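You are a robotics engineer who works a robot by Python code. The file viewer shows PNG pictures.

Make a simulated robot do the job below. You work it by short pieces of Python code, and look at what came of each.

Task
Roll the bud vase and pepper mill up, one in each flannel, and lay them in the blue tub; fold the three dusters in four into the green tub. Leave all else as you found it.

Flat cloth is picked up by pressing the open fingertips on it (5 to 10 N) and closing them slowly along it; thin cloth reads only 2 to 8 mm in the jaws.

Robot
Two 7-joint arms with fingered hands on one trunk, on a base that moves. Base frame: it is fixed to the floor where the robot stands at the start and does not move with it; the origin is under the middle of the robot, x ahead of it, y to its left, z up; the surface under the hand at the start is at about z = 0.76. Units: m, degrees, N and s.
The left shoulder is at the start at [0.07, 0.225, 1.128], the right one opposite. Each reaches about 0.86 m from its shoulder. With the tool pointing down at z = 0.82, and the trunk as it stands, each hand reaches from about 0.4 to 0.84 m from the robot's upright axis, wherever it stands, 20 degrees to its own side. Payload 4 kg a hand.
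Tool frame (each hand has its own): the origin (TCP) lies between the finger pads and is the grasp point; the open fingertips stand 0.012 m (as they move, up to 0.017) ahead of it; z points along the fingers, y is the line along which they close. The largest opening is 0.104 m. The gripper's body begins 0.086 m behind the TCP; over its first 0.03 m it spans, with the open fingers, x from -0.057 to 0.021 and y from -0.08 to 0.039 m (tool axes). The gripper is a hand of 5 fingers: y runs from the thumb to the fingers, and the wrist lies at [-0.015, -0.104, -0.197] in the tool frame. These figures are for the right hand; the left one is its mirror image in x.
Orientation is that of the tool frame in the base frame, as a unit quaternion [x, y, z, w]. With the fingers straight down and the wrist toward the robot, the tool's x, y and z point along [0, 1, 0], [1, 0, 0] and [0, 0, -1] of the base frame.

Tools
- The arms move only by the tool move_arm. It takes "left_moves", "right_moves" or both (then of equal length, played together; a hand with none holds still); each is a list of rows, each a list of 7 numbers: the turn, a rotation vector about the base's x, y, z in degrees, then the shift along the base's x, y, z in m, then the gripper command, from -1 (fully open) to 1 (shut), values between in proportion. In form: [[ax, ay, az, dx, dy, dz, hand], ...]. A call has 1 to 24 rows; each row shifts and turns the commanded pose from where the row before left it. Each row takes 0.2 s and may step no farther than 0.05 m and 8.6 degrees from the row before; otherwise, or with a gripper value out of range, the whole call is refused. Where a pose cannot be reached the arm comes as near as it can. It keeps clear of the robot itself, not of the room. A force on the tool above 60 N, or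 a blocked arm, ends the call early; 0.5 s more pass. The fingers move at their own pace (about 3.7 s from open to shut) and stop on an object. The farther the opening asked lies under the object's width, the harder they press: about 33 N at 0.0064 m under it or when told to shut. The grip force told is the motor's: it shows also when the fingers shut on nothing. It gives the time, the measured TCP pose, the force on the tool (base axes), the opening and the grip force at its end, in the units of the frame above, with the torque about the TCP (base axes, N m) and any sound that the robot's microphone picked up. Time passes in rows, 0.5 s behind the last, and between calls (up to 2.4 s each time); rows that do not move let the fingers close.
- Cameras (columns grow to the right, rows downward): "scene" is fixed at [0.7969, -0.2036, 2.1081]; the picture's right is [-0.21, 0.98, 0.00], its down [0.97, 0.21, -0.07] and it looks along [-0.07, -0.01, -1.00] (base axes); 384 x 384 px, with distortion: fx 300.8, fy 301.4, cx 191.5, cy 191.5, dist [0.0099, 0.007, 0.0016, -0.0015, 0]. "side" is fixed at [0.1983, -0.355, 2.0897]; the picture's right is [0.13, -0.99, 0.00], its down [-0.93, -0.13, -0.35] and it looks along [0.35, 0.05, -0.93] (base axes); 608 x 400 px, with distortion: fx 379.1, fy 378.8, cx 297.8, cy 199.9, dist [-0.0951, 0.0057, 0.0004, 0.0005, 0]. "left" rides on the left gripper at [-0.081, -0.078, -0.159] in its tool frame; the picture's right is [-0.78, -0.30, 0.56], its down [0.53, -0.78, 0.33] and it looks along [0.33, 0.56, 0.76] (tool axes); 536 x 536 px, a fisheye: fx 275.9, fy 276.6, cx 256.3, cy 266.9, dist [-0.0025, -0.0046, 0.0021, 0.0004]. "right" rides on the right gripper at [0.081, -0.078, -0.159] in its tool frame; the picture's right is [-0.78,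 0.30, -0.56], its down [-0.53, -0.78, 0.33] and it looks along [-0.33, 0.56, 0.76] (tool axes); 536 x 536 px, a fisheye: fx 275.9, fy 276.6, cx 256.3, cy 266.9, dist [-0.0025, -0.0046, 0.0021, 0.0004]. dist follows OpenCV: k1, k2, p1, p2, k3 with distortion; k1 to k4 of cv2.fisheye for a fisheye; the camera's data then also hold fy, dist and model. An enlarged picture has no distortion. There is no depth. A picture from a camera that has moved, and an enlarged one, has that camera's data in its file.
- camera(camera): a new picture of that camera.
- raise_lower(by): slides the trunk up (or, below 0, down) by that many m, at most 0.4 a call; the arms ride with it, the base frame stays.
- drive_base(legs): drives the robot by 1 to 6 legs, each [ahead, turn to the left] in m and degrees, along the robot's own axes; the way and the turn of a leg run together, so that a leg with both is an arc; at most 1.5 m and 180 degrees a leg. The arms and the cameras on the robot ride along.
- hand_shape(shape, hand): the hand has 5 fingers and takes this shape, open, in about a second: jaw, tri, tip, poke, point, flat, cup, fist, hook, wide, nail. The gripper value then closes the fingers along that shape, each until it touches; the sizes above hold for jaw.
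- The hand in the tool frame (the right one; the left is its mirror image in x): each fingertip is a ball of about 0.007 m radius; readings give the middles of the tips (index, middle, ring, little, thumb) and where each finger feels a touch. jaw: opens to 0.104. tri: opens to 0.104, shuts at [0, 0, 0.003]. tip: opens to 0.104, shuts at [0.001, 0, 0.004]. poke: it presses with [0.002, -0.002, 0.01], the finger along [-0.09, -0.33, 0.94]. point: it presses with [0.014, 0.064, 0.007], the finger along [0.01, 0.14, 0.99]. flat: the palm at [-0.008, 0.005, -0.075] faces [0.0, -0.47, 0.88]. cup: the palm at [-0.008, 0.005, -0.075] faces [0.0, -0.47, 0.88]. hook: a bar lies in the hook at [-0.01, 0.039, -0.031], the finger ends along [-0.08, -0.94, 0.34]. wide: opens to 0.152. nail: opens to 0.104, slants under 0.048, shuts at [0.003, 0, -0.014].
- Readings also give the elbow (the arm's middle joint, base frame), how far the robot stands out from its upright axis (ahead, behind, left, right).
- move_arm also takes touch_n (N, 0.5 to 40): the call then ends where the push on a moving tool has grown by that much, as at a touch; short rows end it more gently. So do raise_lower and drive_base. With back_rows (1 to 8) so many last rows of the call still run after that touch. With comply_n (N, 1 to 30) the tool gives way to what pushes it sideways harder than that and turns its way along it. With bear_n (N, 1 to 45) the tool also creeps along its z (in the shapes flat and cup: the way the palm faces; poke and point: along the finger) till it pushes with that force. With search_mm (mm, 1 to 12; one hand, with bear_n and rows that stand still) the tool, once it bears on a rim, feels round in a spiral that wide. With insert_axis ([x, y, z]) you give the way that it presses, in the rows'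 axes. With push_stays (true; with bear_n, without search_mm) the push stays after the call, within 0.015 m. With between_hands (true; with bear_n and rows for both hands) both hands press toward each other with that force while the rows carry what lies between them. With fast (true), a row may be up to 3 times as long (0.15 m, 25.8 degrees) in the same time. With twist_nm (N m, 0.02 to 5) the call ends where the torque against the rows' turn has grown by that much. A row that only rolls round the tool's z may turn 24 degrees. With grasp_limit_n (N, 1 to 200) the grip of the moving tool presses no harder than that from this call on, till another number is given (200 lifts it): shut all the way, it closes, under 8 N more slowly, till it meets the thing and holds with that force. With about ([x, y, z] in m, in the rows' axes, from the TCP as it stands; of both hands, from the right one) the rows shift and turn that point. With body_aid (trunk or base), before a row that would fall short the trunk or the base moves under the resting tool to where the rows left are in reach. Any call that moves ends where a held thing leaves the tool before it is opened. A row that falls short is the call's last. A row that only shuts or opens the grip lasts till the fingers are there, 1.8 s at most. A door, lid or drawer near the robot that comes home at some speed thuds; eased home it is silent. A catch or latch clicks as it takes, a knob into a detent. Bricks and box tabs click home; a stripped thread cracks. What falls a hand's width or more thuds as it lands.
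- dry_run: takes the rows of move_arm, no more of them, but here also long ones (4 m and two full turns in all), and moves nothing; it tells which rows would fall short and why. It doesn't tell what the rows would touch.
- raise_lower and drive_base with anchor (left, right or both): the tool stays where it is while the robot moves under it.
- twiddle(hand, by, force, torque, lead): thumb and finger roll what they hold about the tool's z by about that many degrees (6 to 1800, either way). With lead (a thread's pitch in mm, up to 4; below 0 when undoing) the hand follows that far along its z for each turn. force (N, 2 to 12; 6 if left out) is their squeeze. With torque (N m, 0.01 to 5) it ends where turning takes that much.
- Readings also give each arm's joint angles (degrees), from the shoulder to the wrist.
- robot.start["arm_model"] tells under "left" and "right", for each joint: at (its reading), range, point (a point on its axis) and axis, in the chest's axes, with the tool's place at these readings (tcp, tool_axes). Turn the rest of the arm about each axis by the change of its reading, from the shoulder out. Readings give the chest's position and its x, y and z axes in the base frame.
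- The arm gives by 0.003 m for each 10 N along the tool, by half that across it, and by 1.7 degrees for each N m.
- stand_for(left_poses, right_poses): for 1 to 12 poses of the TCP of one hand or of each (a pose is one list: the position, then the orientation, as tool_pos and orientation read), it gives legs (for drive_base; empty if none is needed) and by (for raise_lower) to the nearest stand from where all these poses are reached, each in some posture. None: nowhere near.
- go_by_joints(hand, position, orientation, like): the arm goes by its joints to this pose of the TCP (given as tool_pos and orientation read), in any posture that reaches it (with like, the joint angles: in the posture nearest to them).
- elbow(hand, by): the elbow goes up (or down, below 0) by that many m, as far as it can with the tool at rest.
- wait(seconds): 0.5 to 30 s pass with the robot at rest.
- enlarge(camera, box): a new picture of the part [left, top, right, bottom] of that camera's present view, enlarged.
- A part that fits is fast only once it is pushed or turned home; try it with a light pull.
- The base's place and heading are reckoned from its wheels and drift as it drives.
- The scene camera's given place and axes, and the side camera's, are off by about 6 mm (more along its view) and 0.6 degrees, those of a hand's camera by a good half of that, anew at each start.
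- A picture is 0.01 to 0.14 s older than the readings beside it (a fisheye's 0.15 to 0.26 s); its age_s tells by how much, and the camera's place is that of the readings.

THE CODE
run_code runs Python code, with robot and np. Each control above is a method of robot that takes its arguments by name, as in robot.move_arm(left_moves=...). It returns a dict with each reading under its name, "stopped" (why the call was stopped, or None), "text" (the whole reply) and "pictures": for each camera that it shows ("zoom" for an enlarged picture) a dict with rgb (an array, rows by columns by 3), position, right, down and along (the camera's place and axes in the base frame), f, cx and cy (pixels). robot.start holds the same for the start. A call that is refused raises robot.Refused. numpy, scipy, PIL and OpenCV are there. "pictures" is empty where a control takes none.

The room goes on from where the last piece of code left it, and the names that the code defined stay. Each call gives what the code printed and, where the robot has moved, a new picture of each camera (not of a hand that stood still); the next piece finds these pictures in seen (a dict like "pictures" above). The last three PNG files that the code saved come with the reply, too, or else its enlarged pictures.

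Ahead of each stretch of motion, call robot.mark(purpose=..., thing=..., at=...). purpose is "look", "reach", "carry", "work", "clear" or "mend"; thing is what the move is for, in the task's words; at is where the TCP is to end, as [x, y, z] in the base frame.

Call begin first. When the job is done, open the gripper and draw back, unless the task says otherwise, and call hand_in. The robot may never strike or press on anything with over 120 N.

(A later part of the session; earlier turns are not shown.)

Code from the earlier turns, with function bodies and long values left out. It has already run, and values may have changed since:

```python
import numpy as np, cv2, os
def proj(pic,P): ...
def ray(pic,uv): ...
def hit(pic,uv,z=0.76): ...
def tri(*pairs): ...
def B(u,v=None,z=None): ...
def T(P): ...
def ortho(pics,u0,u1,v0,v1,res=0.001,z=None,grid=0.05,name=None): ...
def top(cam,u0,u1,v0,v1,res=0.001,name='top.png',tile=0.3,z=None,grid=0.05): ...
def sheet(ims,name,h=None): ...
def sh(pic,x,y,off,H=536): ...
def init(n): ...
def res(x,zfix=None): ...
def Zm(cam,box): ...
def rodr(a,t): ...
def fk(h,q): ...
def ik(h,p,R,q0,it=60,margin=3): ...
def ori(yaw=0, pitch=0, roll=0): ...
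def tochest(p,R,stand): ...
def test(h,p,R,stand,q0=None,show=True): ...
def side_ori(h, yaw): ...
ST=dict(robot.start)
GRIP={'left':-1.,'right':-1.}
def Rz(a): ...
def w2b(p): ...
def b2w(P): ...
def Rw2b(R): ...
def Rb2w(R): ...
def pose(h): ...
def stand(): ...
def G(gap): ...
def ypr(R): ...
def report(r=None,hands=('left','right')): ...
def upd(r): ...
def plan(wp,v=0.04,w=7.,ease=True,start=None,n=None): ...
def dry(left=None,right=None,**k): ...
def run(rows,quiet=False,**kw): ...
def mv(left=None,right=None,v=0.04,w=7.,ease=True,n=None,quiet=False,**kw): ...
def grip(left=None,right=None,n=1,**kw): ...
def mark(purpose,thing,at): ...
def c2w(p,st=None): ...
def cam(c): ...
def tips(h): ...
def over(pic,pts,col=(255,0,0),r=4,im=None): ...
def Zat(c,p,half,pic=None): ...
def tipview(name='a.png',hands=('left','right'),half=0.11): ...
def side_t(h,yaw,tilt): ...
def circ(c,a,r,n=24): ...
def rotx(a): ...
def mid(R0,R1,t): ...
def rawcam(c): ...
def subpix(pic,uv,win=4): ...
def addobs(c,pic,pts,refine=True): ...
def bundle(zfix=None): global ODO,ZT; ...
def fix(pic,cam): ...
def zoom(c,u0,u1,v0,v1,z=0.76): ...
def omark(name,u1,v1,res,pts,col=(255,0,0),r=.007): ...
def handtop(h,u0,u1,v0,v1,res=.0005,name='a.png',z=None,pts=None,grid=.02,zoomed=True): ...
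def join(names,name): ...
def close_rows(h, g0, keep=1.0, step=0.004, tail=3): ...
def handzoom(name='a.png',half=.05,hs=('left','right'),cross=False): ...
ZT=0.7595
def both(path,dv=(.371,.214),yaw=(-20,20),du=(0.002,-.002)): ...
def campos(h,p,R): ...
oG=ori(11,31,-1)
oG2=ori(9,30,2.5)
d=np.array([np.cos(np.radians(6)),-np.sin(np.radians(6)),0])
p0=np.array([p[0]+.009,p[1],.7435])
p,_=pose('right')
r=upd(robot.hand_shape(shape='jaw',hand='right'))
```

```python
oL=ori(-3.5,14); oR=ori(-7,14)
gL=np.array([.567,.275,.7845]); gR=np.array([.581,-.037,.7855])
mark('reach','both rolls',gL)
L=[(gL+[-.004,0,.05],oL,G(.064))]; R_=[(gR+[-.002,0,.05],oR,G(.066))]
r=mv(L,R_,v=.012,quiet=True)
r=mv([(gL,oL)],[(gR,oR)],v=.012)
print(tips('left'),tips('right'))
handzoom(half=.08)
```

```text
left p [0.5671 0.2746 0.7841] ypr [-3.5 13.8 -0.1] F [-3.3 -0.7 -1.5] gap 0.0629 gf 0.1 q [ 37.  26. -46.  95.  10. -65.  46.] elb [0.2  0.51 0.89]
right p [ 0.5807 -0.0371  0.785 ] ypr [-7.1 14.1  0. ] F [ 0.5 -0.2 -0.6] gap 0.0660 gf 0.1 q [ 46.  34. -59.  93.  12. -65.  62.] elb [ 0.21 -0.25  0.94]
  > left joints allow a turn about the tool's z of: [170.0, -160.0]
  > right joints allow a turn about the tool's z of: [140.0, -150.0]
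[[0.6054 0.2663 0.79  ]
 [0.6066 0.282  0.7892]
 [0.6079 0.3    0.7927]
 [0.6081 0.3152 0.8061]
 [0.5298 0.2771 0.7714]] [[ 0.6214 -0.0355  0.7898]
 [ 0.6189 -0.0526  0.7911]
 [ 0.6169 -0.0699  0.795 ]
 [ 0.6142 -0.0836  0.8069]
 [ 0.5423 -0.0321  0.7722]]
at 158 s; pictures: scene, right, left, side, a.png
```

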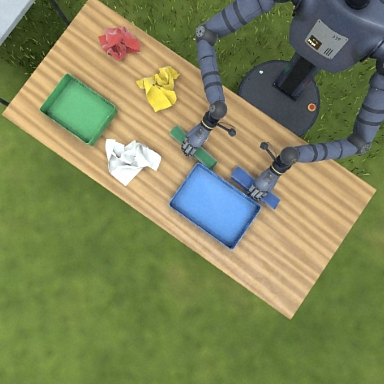

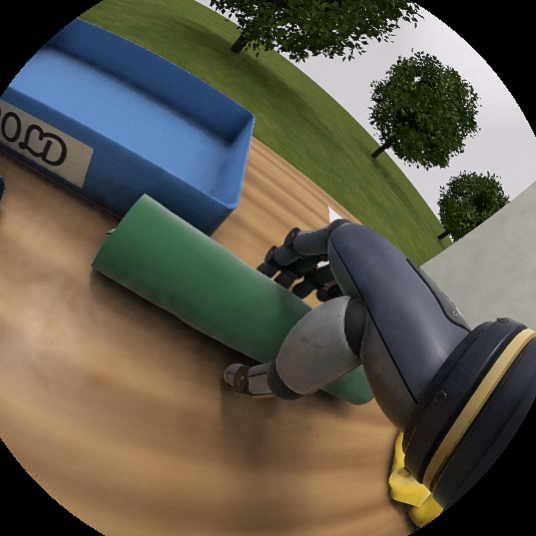

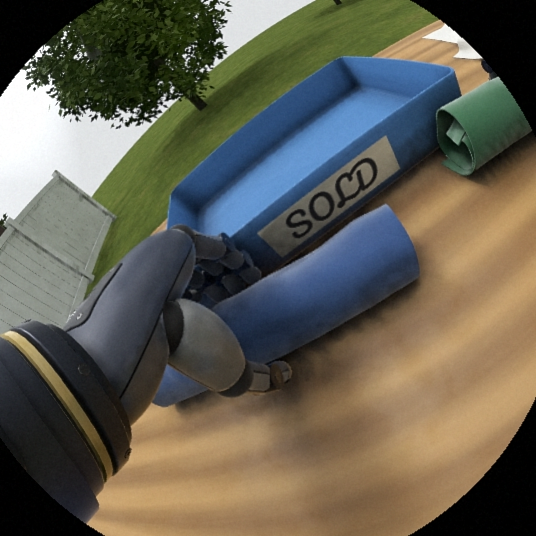

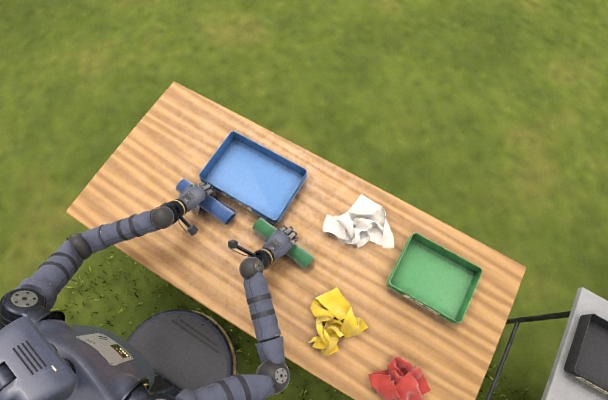

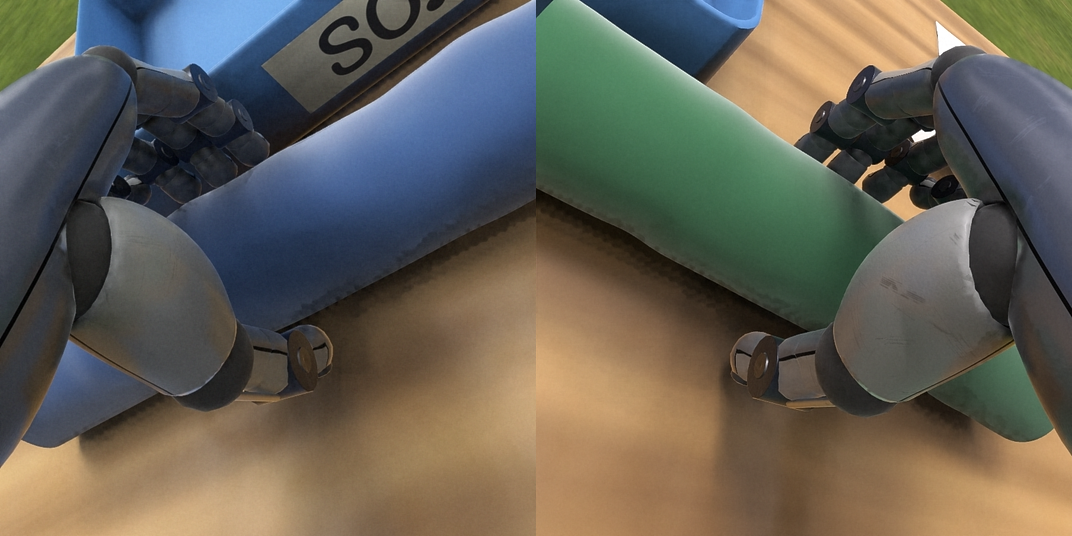

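```python
r=grip(1,1,n=2,grasp_limit_n=16)
print(ST['left_fingertips'],ST['right_fingertips'])
mark('carry','both rolls',[.56,.27,.9])
if min(ST['left_finger_gap'],ST['right_finger_gap'])>.025:
    r=mv([(gL+[-.004,0,.03],oL)],[(gR+[-.005,0,.03],oR)],v=.007)
    print(ST['left_fingertips'],ST['right_fingertips'])
handzoom(half=.11,cross=True)
```

```text
left p [0.5672 0.2747 0.7863] ypr [-3.6 13.9 -0. ] F [-1.8 -0.6  2.2] gap 0.0376 gf 16.0 q [ 37.  26. -46.  96.  10. -65.  46.] elb [0.2  0.51 0.9 ]
right p [ 0.5803 -0.0371  0.786 ] ypr [-7.1 14.1  0. ] F [ 1.7 -0.9  1.6] gap 0.0295 gf 15.9 q [ 47.  34. -59.  93.  12. -65.  62.] elb [ 0.21 -0.25  0.94]
  > left_touch: [[-0.0058, 0.0072, 0.0027], [0.0108, 0.0082, 0.0035], -, -, -]
  > right_touch: [[0.0078, 0.0084, 0.0031], -, -, -, [0.0024, -0.037, -0.0021]]
  > left joints allow a turn about the tool's z of: [170.0, -160.0]
  > right joints allow a turn about the tool's z of: [140.0, -150.0]
[[-0.0048, 0.0131, 0.0032], [0.012, 0.013, 0.0046], [0.029, 0.013, 0.0003], [0.0416, 0.0093, -0.0117], [-0.0029, -0.0449, 0.0029]] [[0.0065, 0.014, 0.005], [-0.011, 0.0117, 0.0052], [-0.0274, 0.0092, 0.0012], [-0.0432, 0.0065, -0.0127], [0.0024, -0.043, 0.0028]]
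left p [0.5634 0.2749 0.812 ] ypr [-3.5 13.8 -0.2] F [-2.3  0.3 -4.6] gap 0.0376 gf 16.2 q [ 39.  28. -46.  99.  12. -69.  46.] elb [0.2  0.51 0.9 ]
right p [ 0.5772 -0.0366  0.8149] ypr [-7.1 14.1  0. ] F [ 1.9  0.5 -4.8] gap 0.0277 gf 15.6 q [ 49.  36. -59.  96.  15. -69.  62.] elb [ 0.21 -0.26  0.95]
  > left_touch: [[-0.0054, 0.0075, 0.0026], [0.0109, 0.0075, 0.0029], -, -, -]
  > right_touch: [[0.0076, 0.0079, 0.0032], -, -, -, [0.0018, -0.0366, -0.0026]]
  > left joints allow a turn about the tool's z of: [200.0, -110.0]
  > right joints allow a turn about the tool's z of: [150.0, -160.0]
[[-0.0048, 0.0131, 0.0032], [0.012, 0.013, 0.0046], [0.0276, 0.012, 0.0014], [0.0419, 0.0076, -0.0129], [-0.0029, -0.0449, 0.0029]] [[0.0065, 0.014, 0.005], [-0.0108, 0.011, 0.0048], [-0.0274, 0.0092, 0.0012], [-0.0432, 0.0065, -0.0127], [0.0024, -0.043, 0.0028]]
at 164 s; pictures: scene, right, left, side, a.png
```

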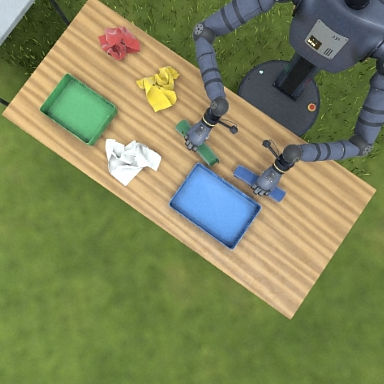

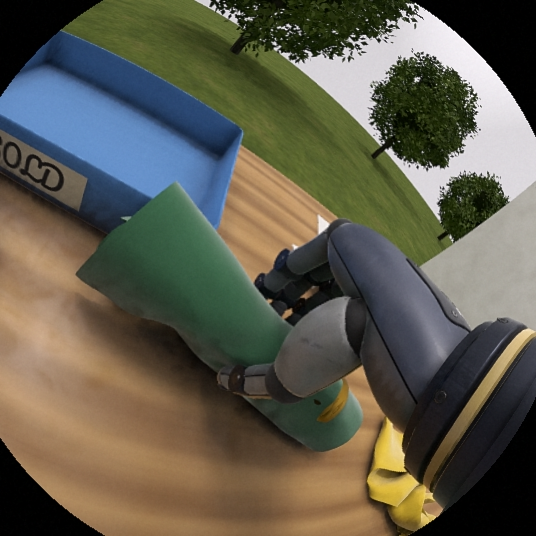

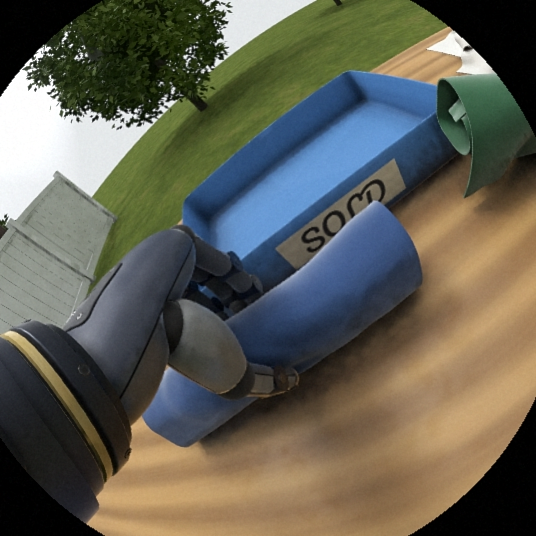

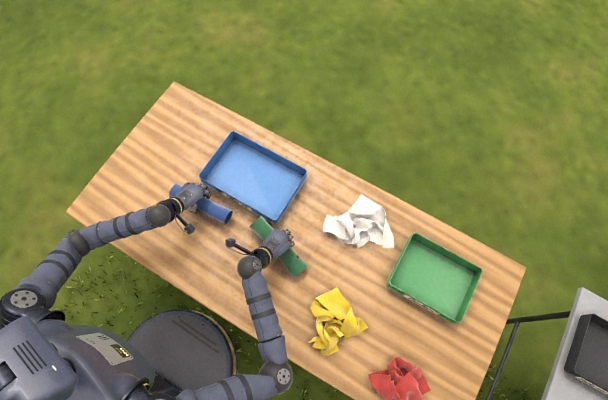

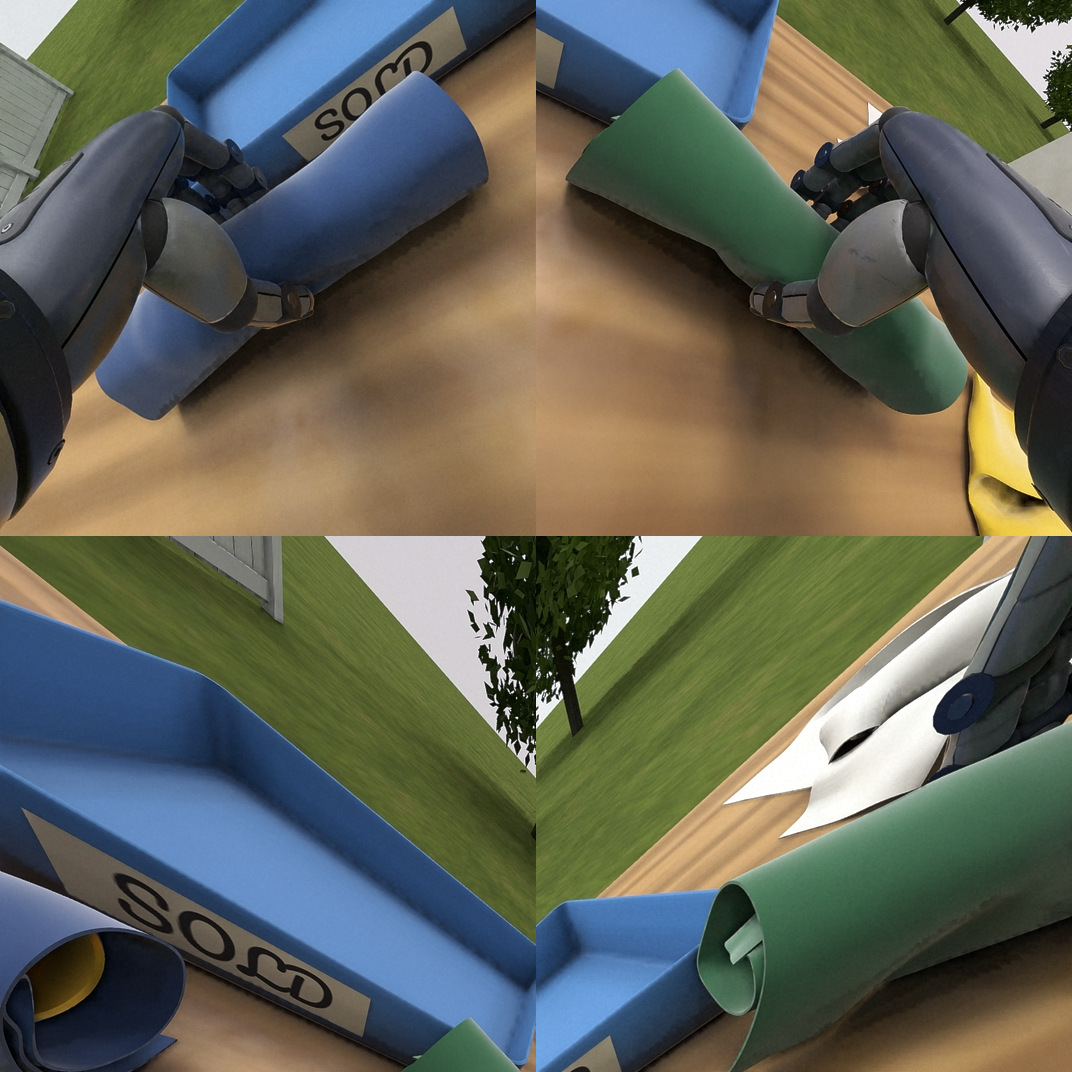

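```python
mark('carry','both rolls',[.69,.26,.89])
r=mv([([.558,.272,.86],ori(-2,10)),([.55,.255,.895],ori(0,5))],[([.565,-.045,.86],ori(0,10)),([.52,-.10,.895],ori(10,5))],v=.012,w=3)
print(ST['left_fingertips'],ST['right_fingertips'])
if not r['stopped'] and min(ST['left_finger_gap'],ST['right_finger_gap'])>.02:
    r=upd(robot.drive_base(legs=[[0.15,0]])); report(r); print(stand())
    SID=2
tipview(half=.15)
```

```text
left p [0.55   0.255  0.8951] ypr [-0.1  5.   0.3] F [-1.4  2.1 -2.5] gap 0.0367 gf 15.7 q [ 50.  22. -43. 100.  21. -91.  44.] elb [0.25 0.48 0.94]
right p [ 0.5199 -0.1005  0.8945] ypr [ 9.7  4.9 -0.1] F [ 2.8  0.8 -3.4] gap 0.0271 gf 16.0 q [ 55.  54. -53. 107.  49. -68.  36.] elb [ 0.17 -0.33  1.02]
  > left_touch: [[-0.0054, 0.008, 0.0025], [0.0106, 0.0071, 0.0018], -, -, -]
  > right_touch: [[0.0047, 0.0066, 0.0035], -, -, -, -]
  > left joints allow a turn about the tool's z of: [160.0, -140.0]
  > right joints allow a turn about the tool's z of: [140.0, -190.0]
[[-0.0061, 0.0139, 0.0047], [0.0111, 0.0131, 0.0047], [0.0276, 0.012, 0.0014], [0.0421, 0.0067, -0.0126], [-0.0038, -0.044, 0.0032]] [[0.006, 0.0127, 0.0052], [-0.0117, 0.0126, 0.0062], [-0.0279, 0.0074, -0.0008], [-0.0419, 0.0059, -0.0132], [0.0044, -0.0426, 0.0031]]
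left p [0.7042 0.2528 0.8953] ypr [-0.1  5.1  0.2] F [-1.6  1.  -2.9] gap 0.0367 gf 15.7 q [ 50.  22. -43. 100.  21. -91.  44.] elb [0.41 0.48 0.94]
right p [ 0.674  -0.1026  0.8947] ypr [10.1  4.9  0. ] F [ 5.5  0.8 -3.6] gap 0.0238 gf 16.4 q [ 55.  54. -53. 107.  49. -68.  36.] elb [ 0.33 -0.34  1.02]
  > left_touch: [[-0.0059, 0.0073, 0.0017], [0.0095, 0.0072, 0.0024], -, -, -]
  > right_touch: [[0.0067, 0.0066, 0.0035], -, -, -, -]
(np.float64(0.08219283349642527), np.float64(0.14733918558020365), np.float64(-0.5196810912522264), 1.1283)
at 174 s; pictures: scene, right, left, side, a.png
```

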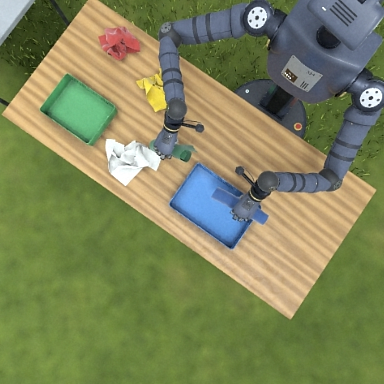

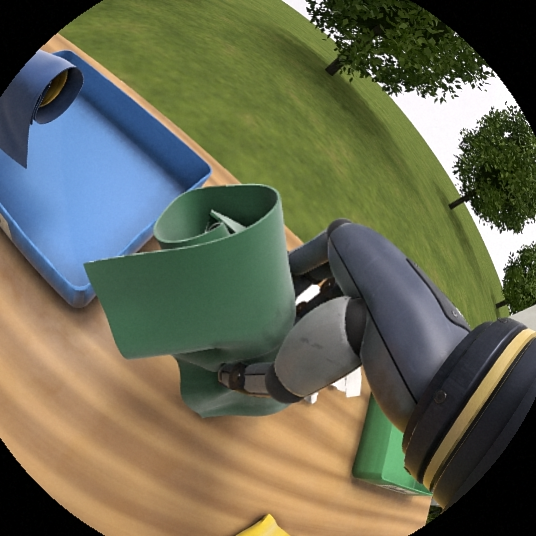

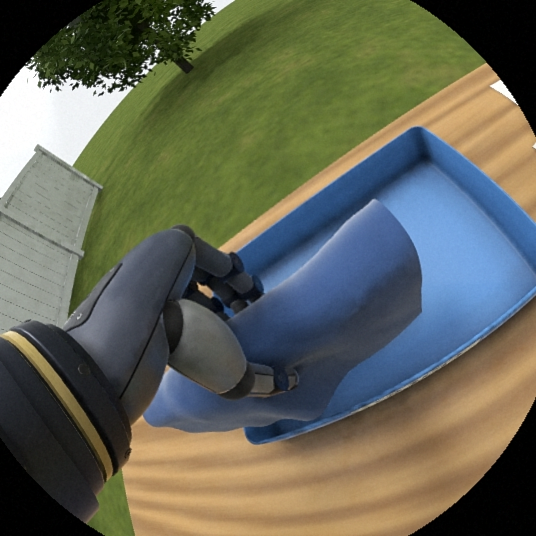

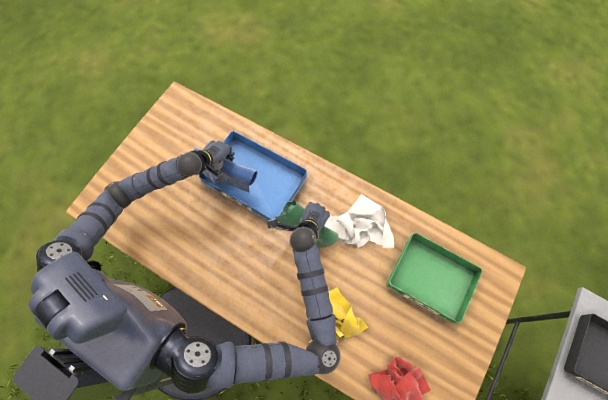

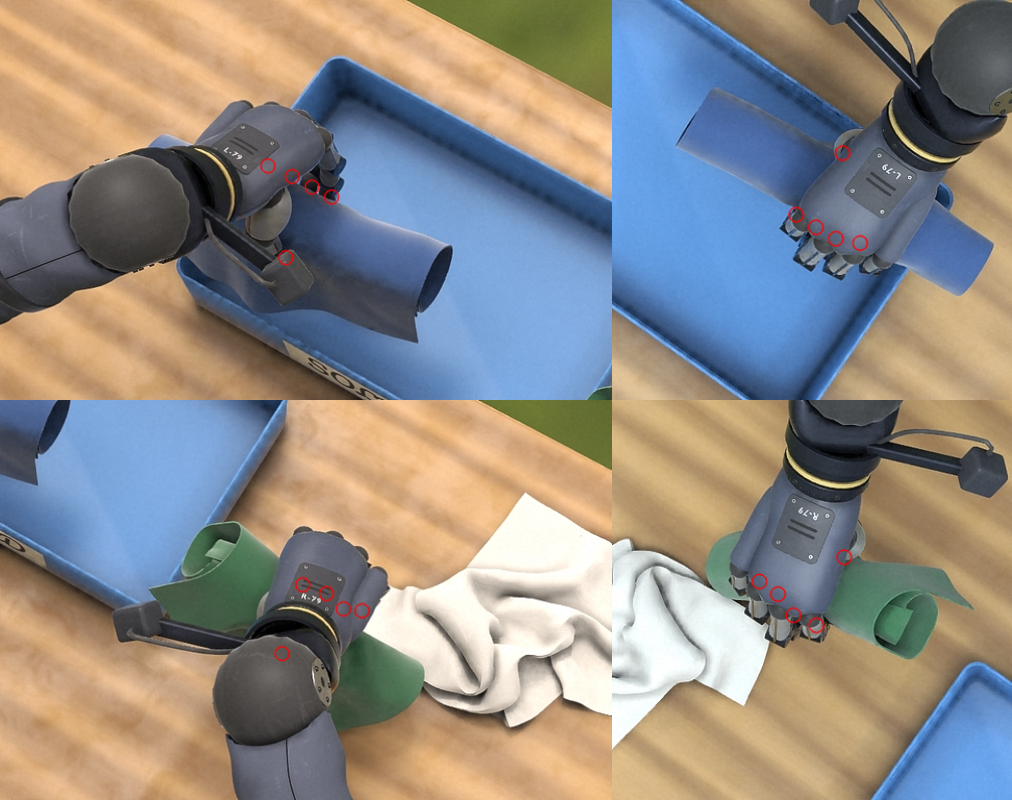

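```python
p,R=pose('right'); print(p,ST['right_fingertips'],R)
za=Zat('side',p+[-.02,-.0,-.03],.11); zb=Zat('scene',p+[-.02,0,-.02],.13); zc=Zat('right',p+[-.02,0,-.02],.15)
sheet([za['rgb'],zb['rgb'],zc['rgb']],'a.png',536)
```

```text
[ 0.674  -0.1026  0.8947] [[0.0079, 0.0137, 0.0053], [-0.0113, 0.0138, 0.007], [-0.0277, 0.0055, 0.0002], [-0.0419, 0.0059, -0.0132], [0.0042, -0.0423, 0.0027]] [[-0.1763  0.9808  0.0837]
 [ 0.9843  0.1756  0.0157]
 [ 0.0007  0.0852 -0.9964]]
at 177 s; pictures: a.png
```

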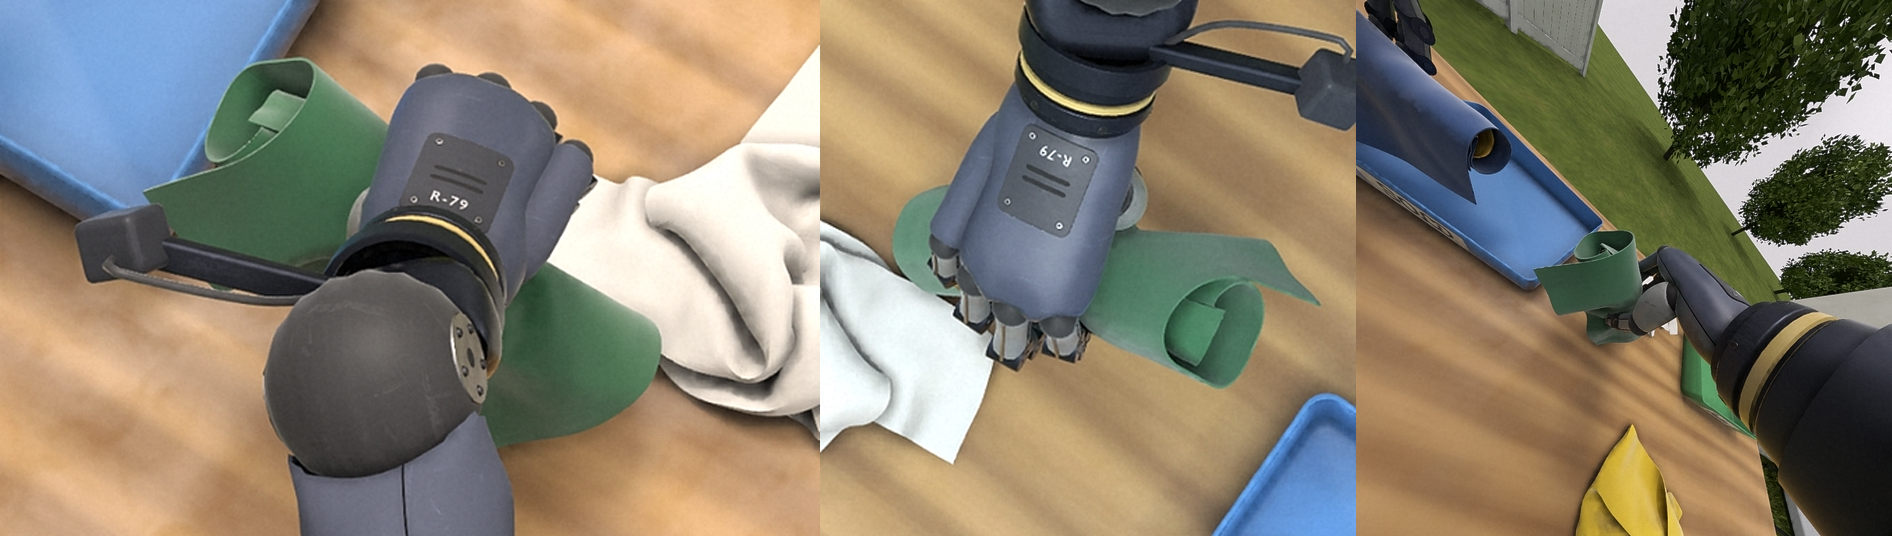

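```python
Pa,e=tri((za,sh(za,262,111,0)),(zb,sh(zb,1214,333,820)),(zc,[1604-1356,247])); print('upper end',T(Pa),e)
Pc,e=tri((za,sh(za,143,190,0)),(zb,sh(zb,1322,305,820)),(zc,[1533-1356,267])); print('tail corner',T(Pc),e)
Pd,e=tri((za,sh(za,620,360,0)),(zb,sh(zb,925,240,820))); print('lower end',T(Pd),e, np.linalg.norm(Pa-Pd))
pl=cam('left'); z=Zm('left',[400,0,536,300]); 
c=p+R@[0,-.015,.003]; print(c, (c-T(Pa))/np.linalg.norm(c-T(Pa)), T(Pa)+.245*(c-T(Pa))/np.linalg.norm(c-T(Pa)))
r=upd(robot.wait(seconds=0.5)) if False else None
print(ST['time_s'])
```

```text
upper end [ 0.6552 -0.0318  0.953 ] [0.0009650554149513204, 0.002888359275904714, 0.003820432294946647]
tail corner [ 0.6124 -0.0014  0.9196] [0.0004291160342897997, 0.0014390490163402711, 0.0015050931104949885]
lower end [ 0.6801 -0.1918  0.8098] [0.0007991653903004585, 0.0007991653903002049] 0.21615082081786388
[ 0.6596 -0.1052  0.8904] [ 0.0451 -0.7599 -0.6485] [ 0.6663 -0.218   0.7941]
173.2
at 180 s; pictures: 310_zoom.png
```

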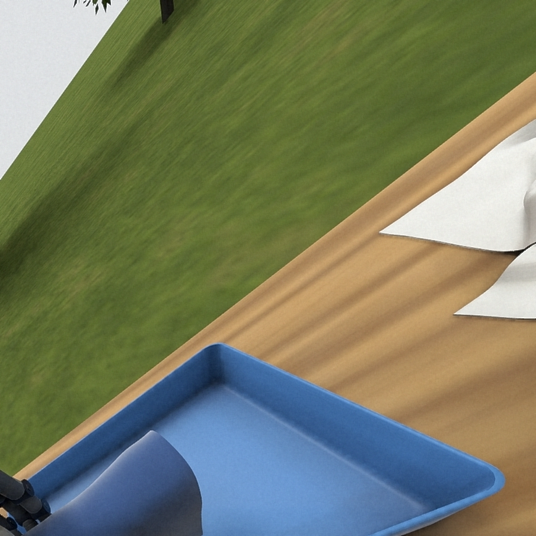

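```python
mark('mend','green flannel roll',[.575,-.072,.789])
r=mv(right=[([.635,-.10,.885],ori(8,3)),([.60,-.085,.835],ori(6,0)),([.578,-.074,.795],ori(5,0))],v=.014)
print(ST['right_fingertips'])
p,R=pose('right')
za=Zat('side',p+[-.02,-.0,0],.11); zb=Zat('scene',p+[-.02,0,0],.15); zc=Zat('right',p+[-.02,0,0],.09)
sheet([za['rgb'],zb['rgb'],zc['rgb']],'a.png',536)
```

```text
right p [ 0.5779 -0.0743  0.7951] ypr [ 5.3 -0.2 -0.5] F [ 1.6  0.8 -0.9] gap 0.0235 gf 15.9 q [ 41.  56. -58. 120.  33. -71.  54.] elb [ 0.29 -0.34  0.98]
  > left_touch: [[-0.0061, 0.0088, 0.002], [0.0106, 0.007, 0.0025], -, -, -]
  > right_touch: [[0.0091, 0.0067, 0.0051], -, -, -, [0.0028, -0.0371, 0.0036]]
  > right joints allow a turn about the tool's z of: [110.0, -220.0]
[[0.0079, 0.0137, 0.0053], [-0.0109, 0.0118, 0.0065], [-0.0276, 0.0092, 0.0002], [-0.0419, 0.0059, -0.0132], [0.0041, -0.0441, 0.0034]]
at 183 s; pictures: scene, right, side, a.png
```

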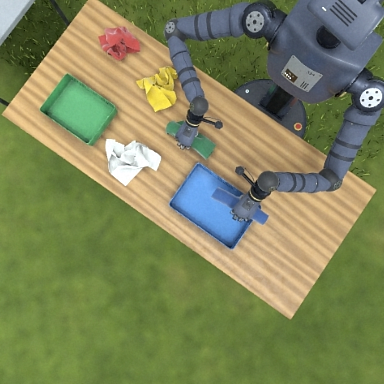

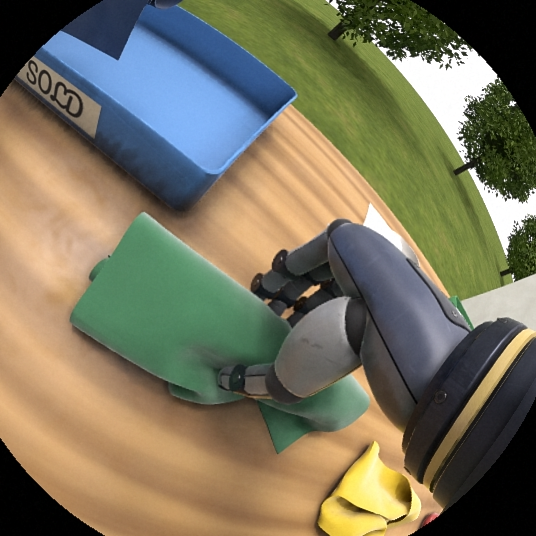

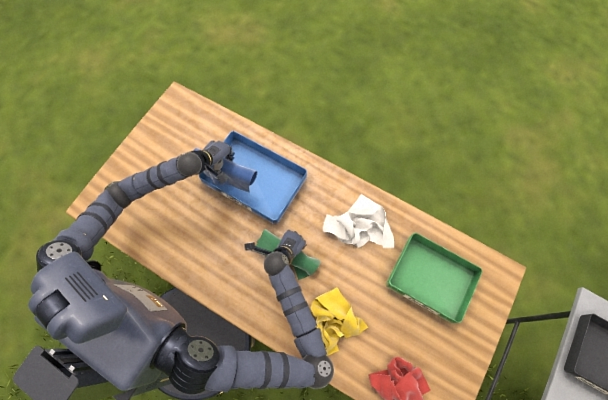

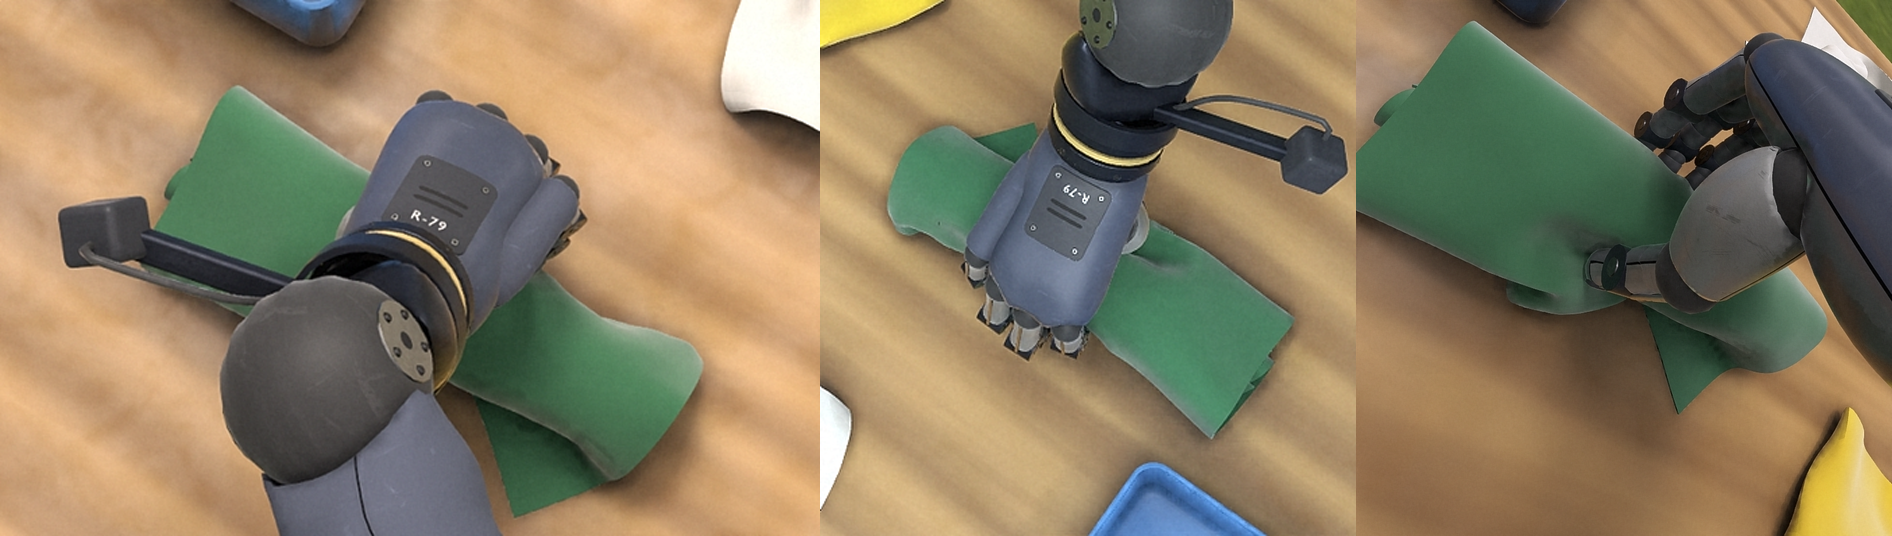

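```python
p,R=pose('left'); print(p,ST['left_fingertips'])
_=top('scene',.58,.9,-.02,.45,.0006,'a.png',tile=.45,z=p[2]-.003); omark('a.png',.9,.45,.0006,tips('left'))
za=Zat('side',p+[-.02,-.0,-.02],.11); zc=Zat('right',p+[-.02,-.05,-.02],.12); zd=Zat('left',p+[-.02,-.02,-.02],.1)
sheet([za['rgb'],zc['rgb'],zd['rgb']],'b.png',536)
```

```text
[0.7044 0.253  0.8951] [[-0.0061, 0.0139, 0.0047], [0.0111, 0.0131, 0.0047], [0.0276, 0.012, 0.0014], [0.0421, 0.0067, -0.0126], [-0.0038, -0.044, 0.0032]]
at 188 s; pictures: a.png, b.png
```

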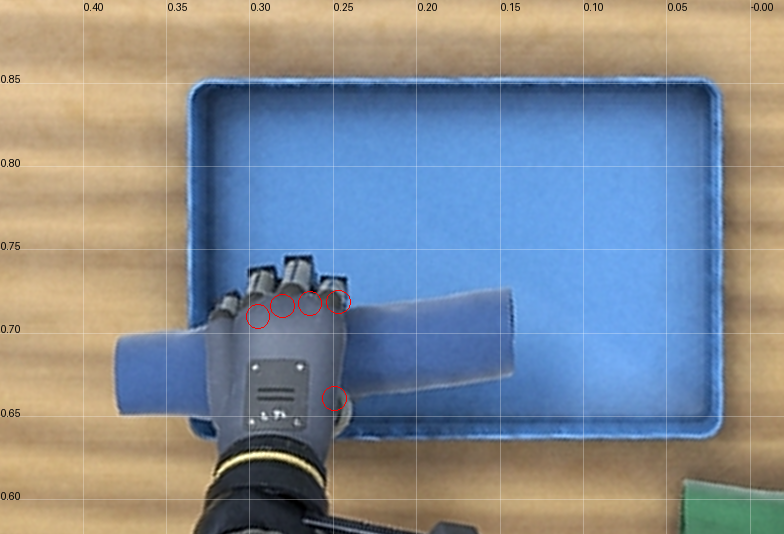

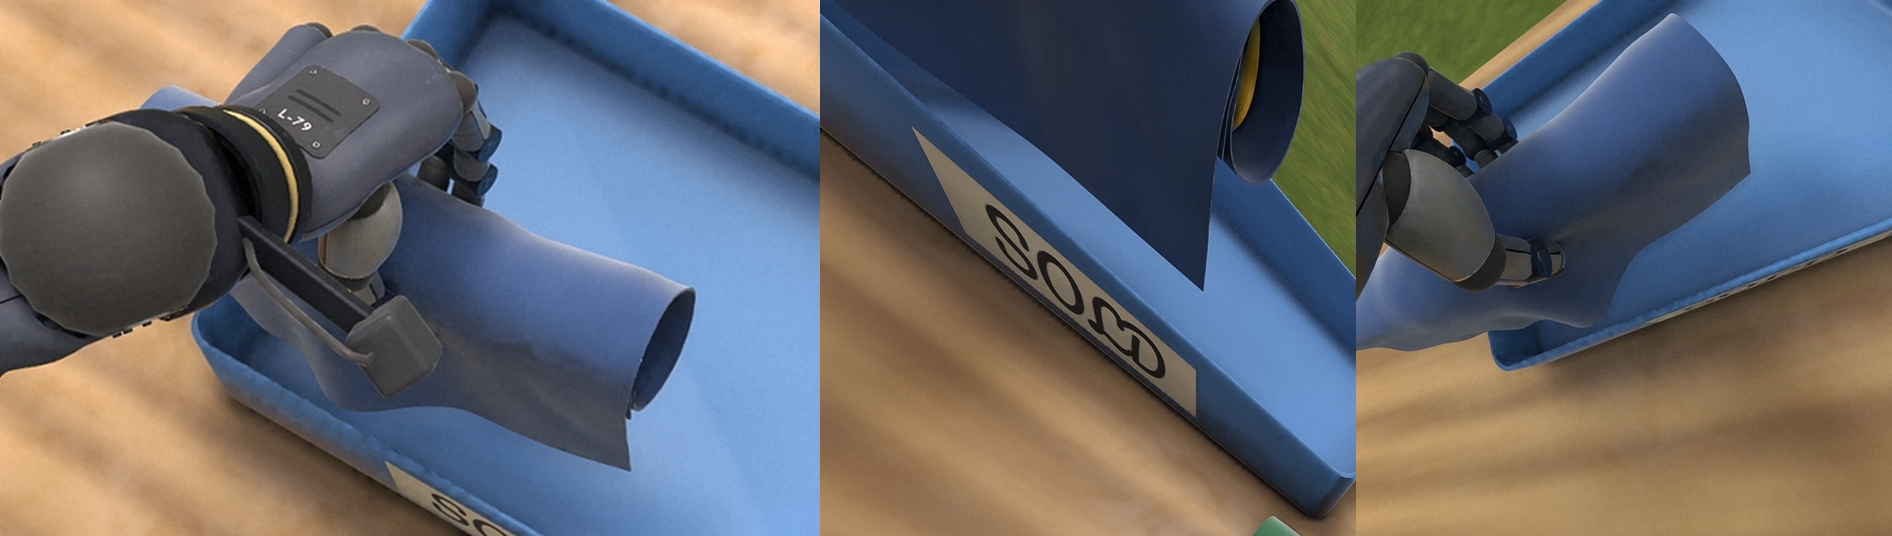

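```python
Pc,e=tri((za,sh(za,629,470,0)),(zc,sh(zc,1203,290,820)),(zd,sh(zd,1749,174,1356))); print(T(Pc),e)
L=[([.76,.185,.892],ori(-6,7)),([.79,.173,.862],ori(-6,8)),([.785,.173,.832],ori(-6,5)),([.745,.173,.812],ori(-6,-6)),([.708,.173,.80],ori(-6,-14))]
r=dry(L+[([.70,.173,.786],ori(-6,-15))],v=.012)
if 'every row is in reach' in r['text']:
    mark('carry','blue flannel roll',[.70,.173,.787])
    r=mv(L,v=.012,w=3)
    p,R=pose('left')
    za=Zat('side',p+[-.02,-.0,0],.12); zb=Zat('scene',p+[0,0,0],.17); zd=Zat('left',p+[-.02,-.02,0],.1)
    sheet([za['rgb'],zb['rgb'],zd['rgb']],'b.png',536)
```

```text
[0.6736 0.1502 0.8138] [0.001559254054388494, 0.0015765960743985325, 0.0004926062739680508]
24 rows: every row is in reach
left fingertips at the last pose, as now bent (base frame): [[0.722, -0.121, 0.778], [0.729, -0.106, 0.778], [0.738, -0.091, 0.783], [0.743, -0.078, 0.797], [0.674, -0.093, 0.795]]
left p [0.708  0.1729 0.8002] ypr [ -5.8 -14.2   0.2] F [-0.9  0.5 -1.9] gap 0.0323 gf 15.9 q [ 54.   7. -48.  71.  28. -88.  36.] elb [0.43 0.39 0.94]
  > left_touch: [[-0.0052, 0.0091, 0.003], [0.0115, 0.0072, 0.0029], -, -, -]
  > right_touch: [[0.0075, 0.0059, 0.0062], -, -, -, [0.0036, -0.0371, 0.0049]]
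  > left joints allow a turn about the tool's z of: [80.0, -70.0]
at 196 s; pictures: scene, left, side, b.png
```

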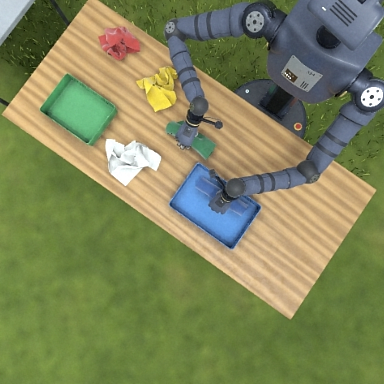

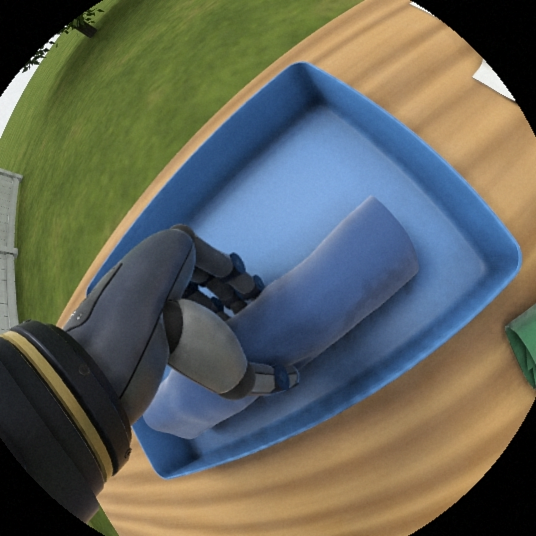

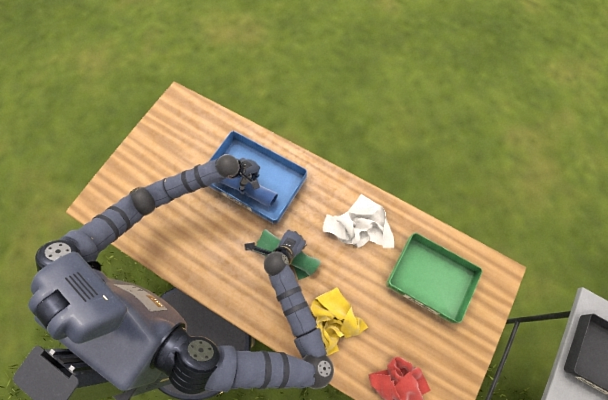

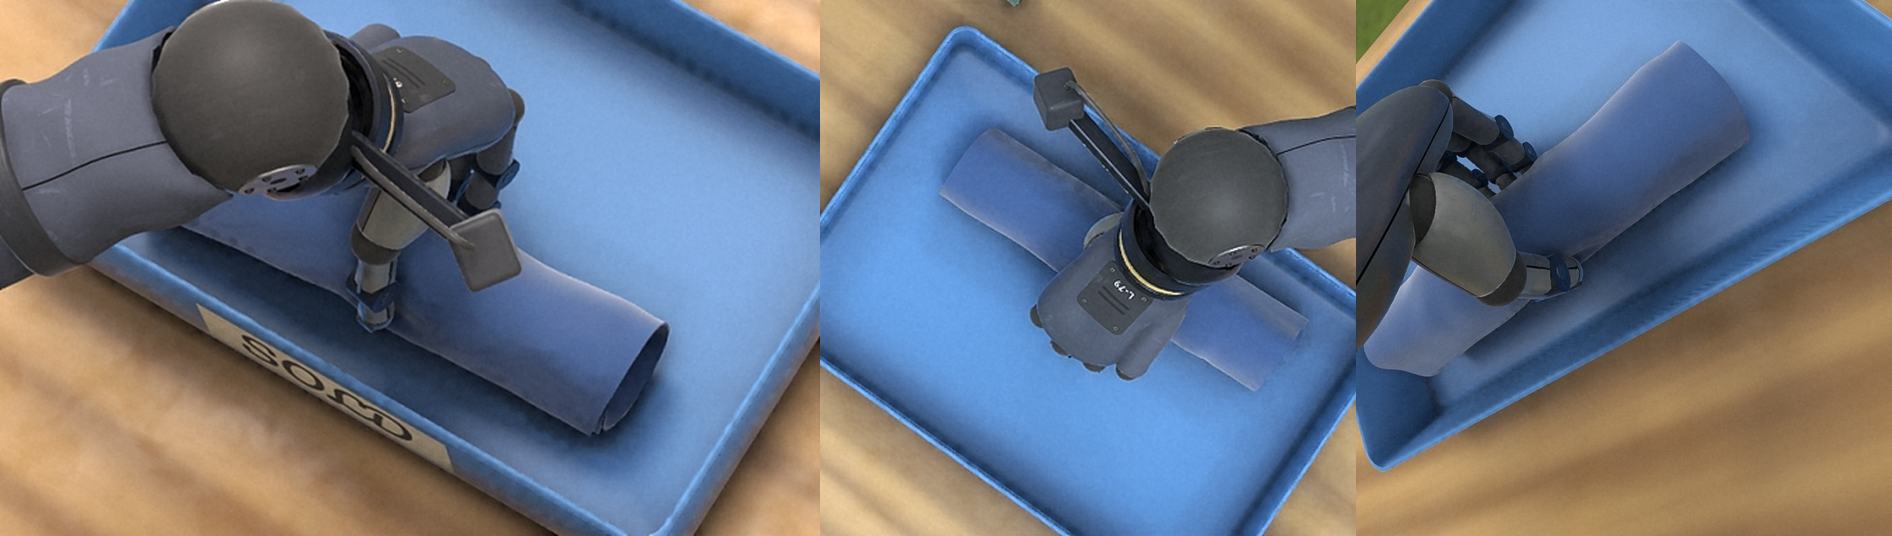

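```python
oL=ori(-6,-15)
r=mv([([.702,.173,.7875],oL)],v=.004,touch_n=7)
p,_=pose('left')
mark('clear','blue flannel roll',[.60,.36,.93])
r=mv([(p+[-.008,.001,.001],oL,G(.06))],n=6,ease=False,quiet=True)
r=grip(left=G(.06),quiet=True); print(tips('left'))
r=mv([(p+[-.002,0,.035],oL),(p+[-.005,.02,.085],ori(-8,-8)),([.58,.36,.93],ori(-15,0))],v=.03)
_=top('side',.45,.92,-.25,.42,.0007,'b.png',tile=.35,z=ZT+.027)
_=top('scene',.45,.92,-.25,.42,.0007,'a.png',tile=.35,z=ZT+.027)
```

```text
left p [0.7021 0.1728 0.7867] ypr [ -5.9 -14.5  -0.1] F [-2.5  0.1 -1.9] gap 0.0323 gf 15.8 q [ 52.   7. -48.  72.  28. -87.  37.] elb [0.42 0.39 0.94]
  > left_touch: [[-0.0072, 0.0097, 0.0043], [0.0104, 0.0061, 0.0039], -, -, -]
  > right_touch: [[0.0039, 0.0085, 0.0073], -, -, -, [0.0023, -0.0355, 0.0049]]
  > left joints allow a turn about the tool's z of: [80.0, -70.0]
[[0.7272 0.1648 0.7758]
 [0.7306 0.1813 0.7742]
 [0.7331 0.1974 0.7787]
 [0.7386 0.2107 0.7902]
 [0.6568 0.1786 0.7953]]
left p [0.579  0.3597 0.9298] ypr [-15.1  -0.3   0.2] F [-1.2  0.3 -0.7] gap 0.0594 gf 0.0 q [ 40.  48. -28. 126.  50. -94.  33.] elb [0.32 0.61 0.96]
  > right_touch: [[0.0039, 0.0076, 0.0071], -, -, -, [0.0024, -0.0359, 0.0045]]
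  > left joints allow a turn about the tool's z of: [210.0, -120.0]
at 205 s; pictures: scene, right, left, side, b.png, a.png
```

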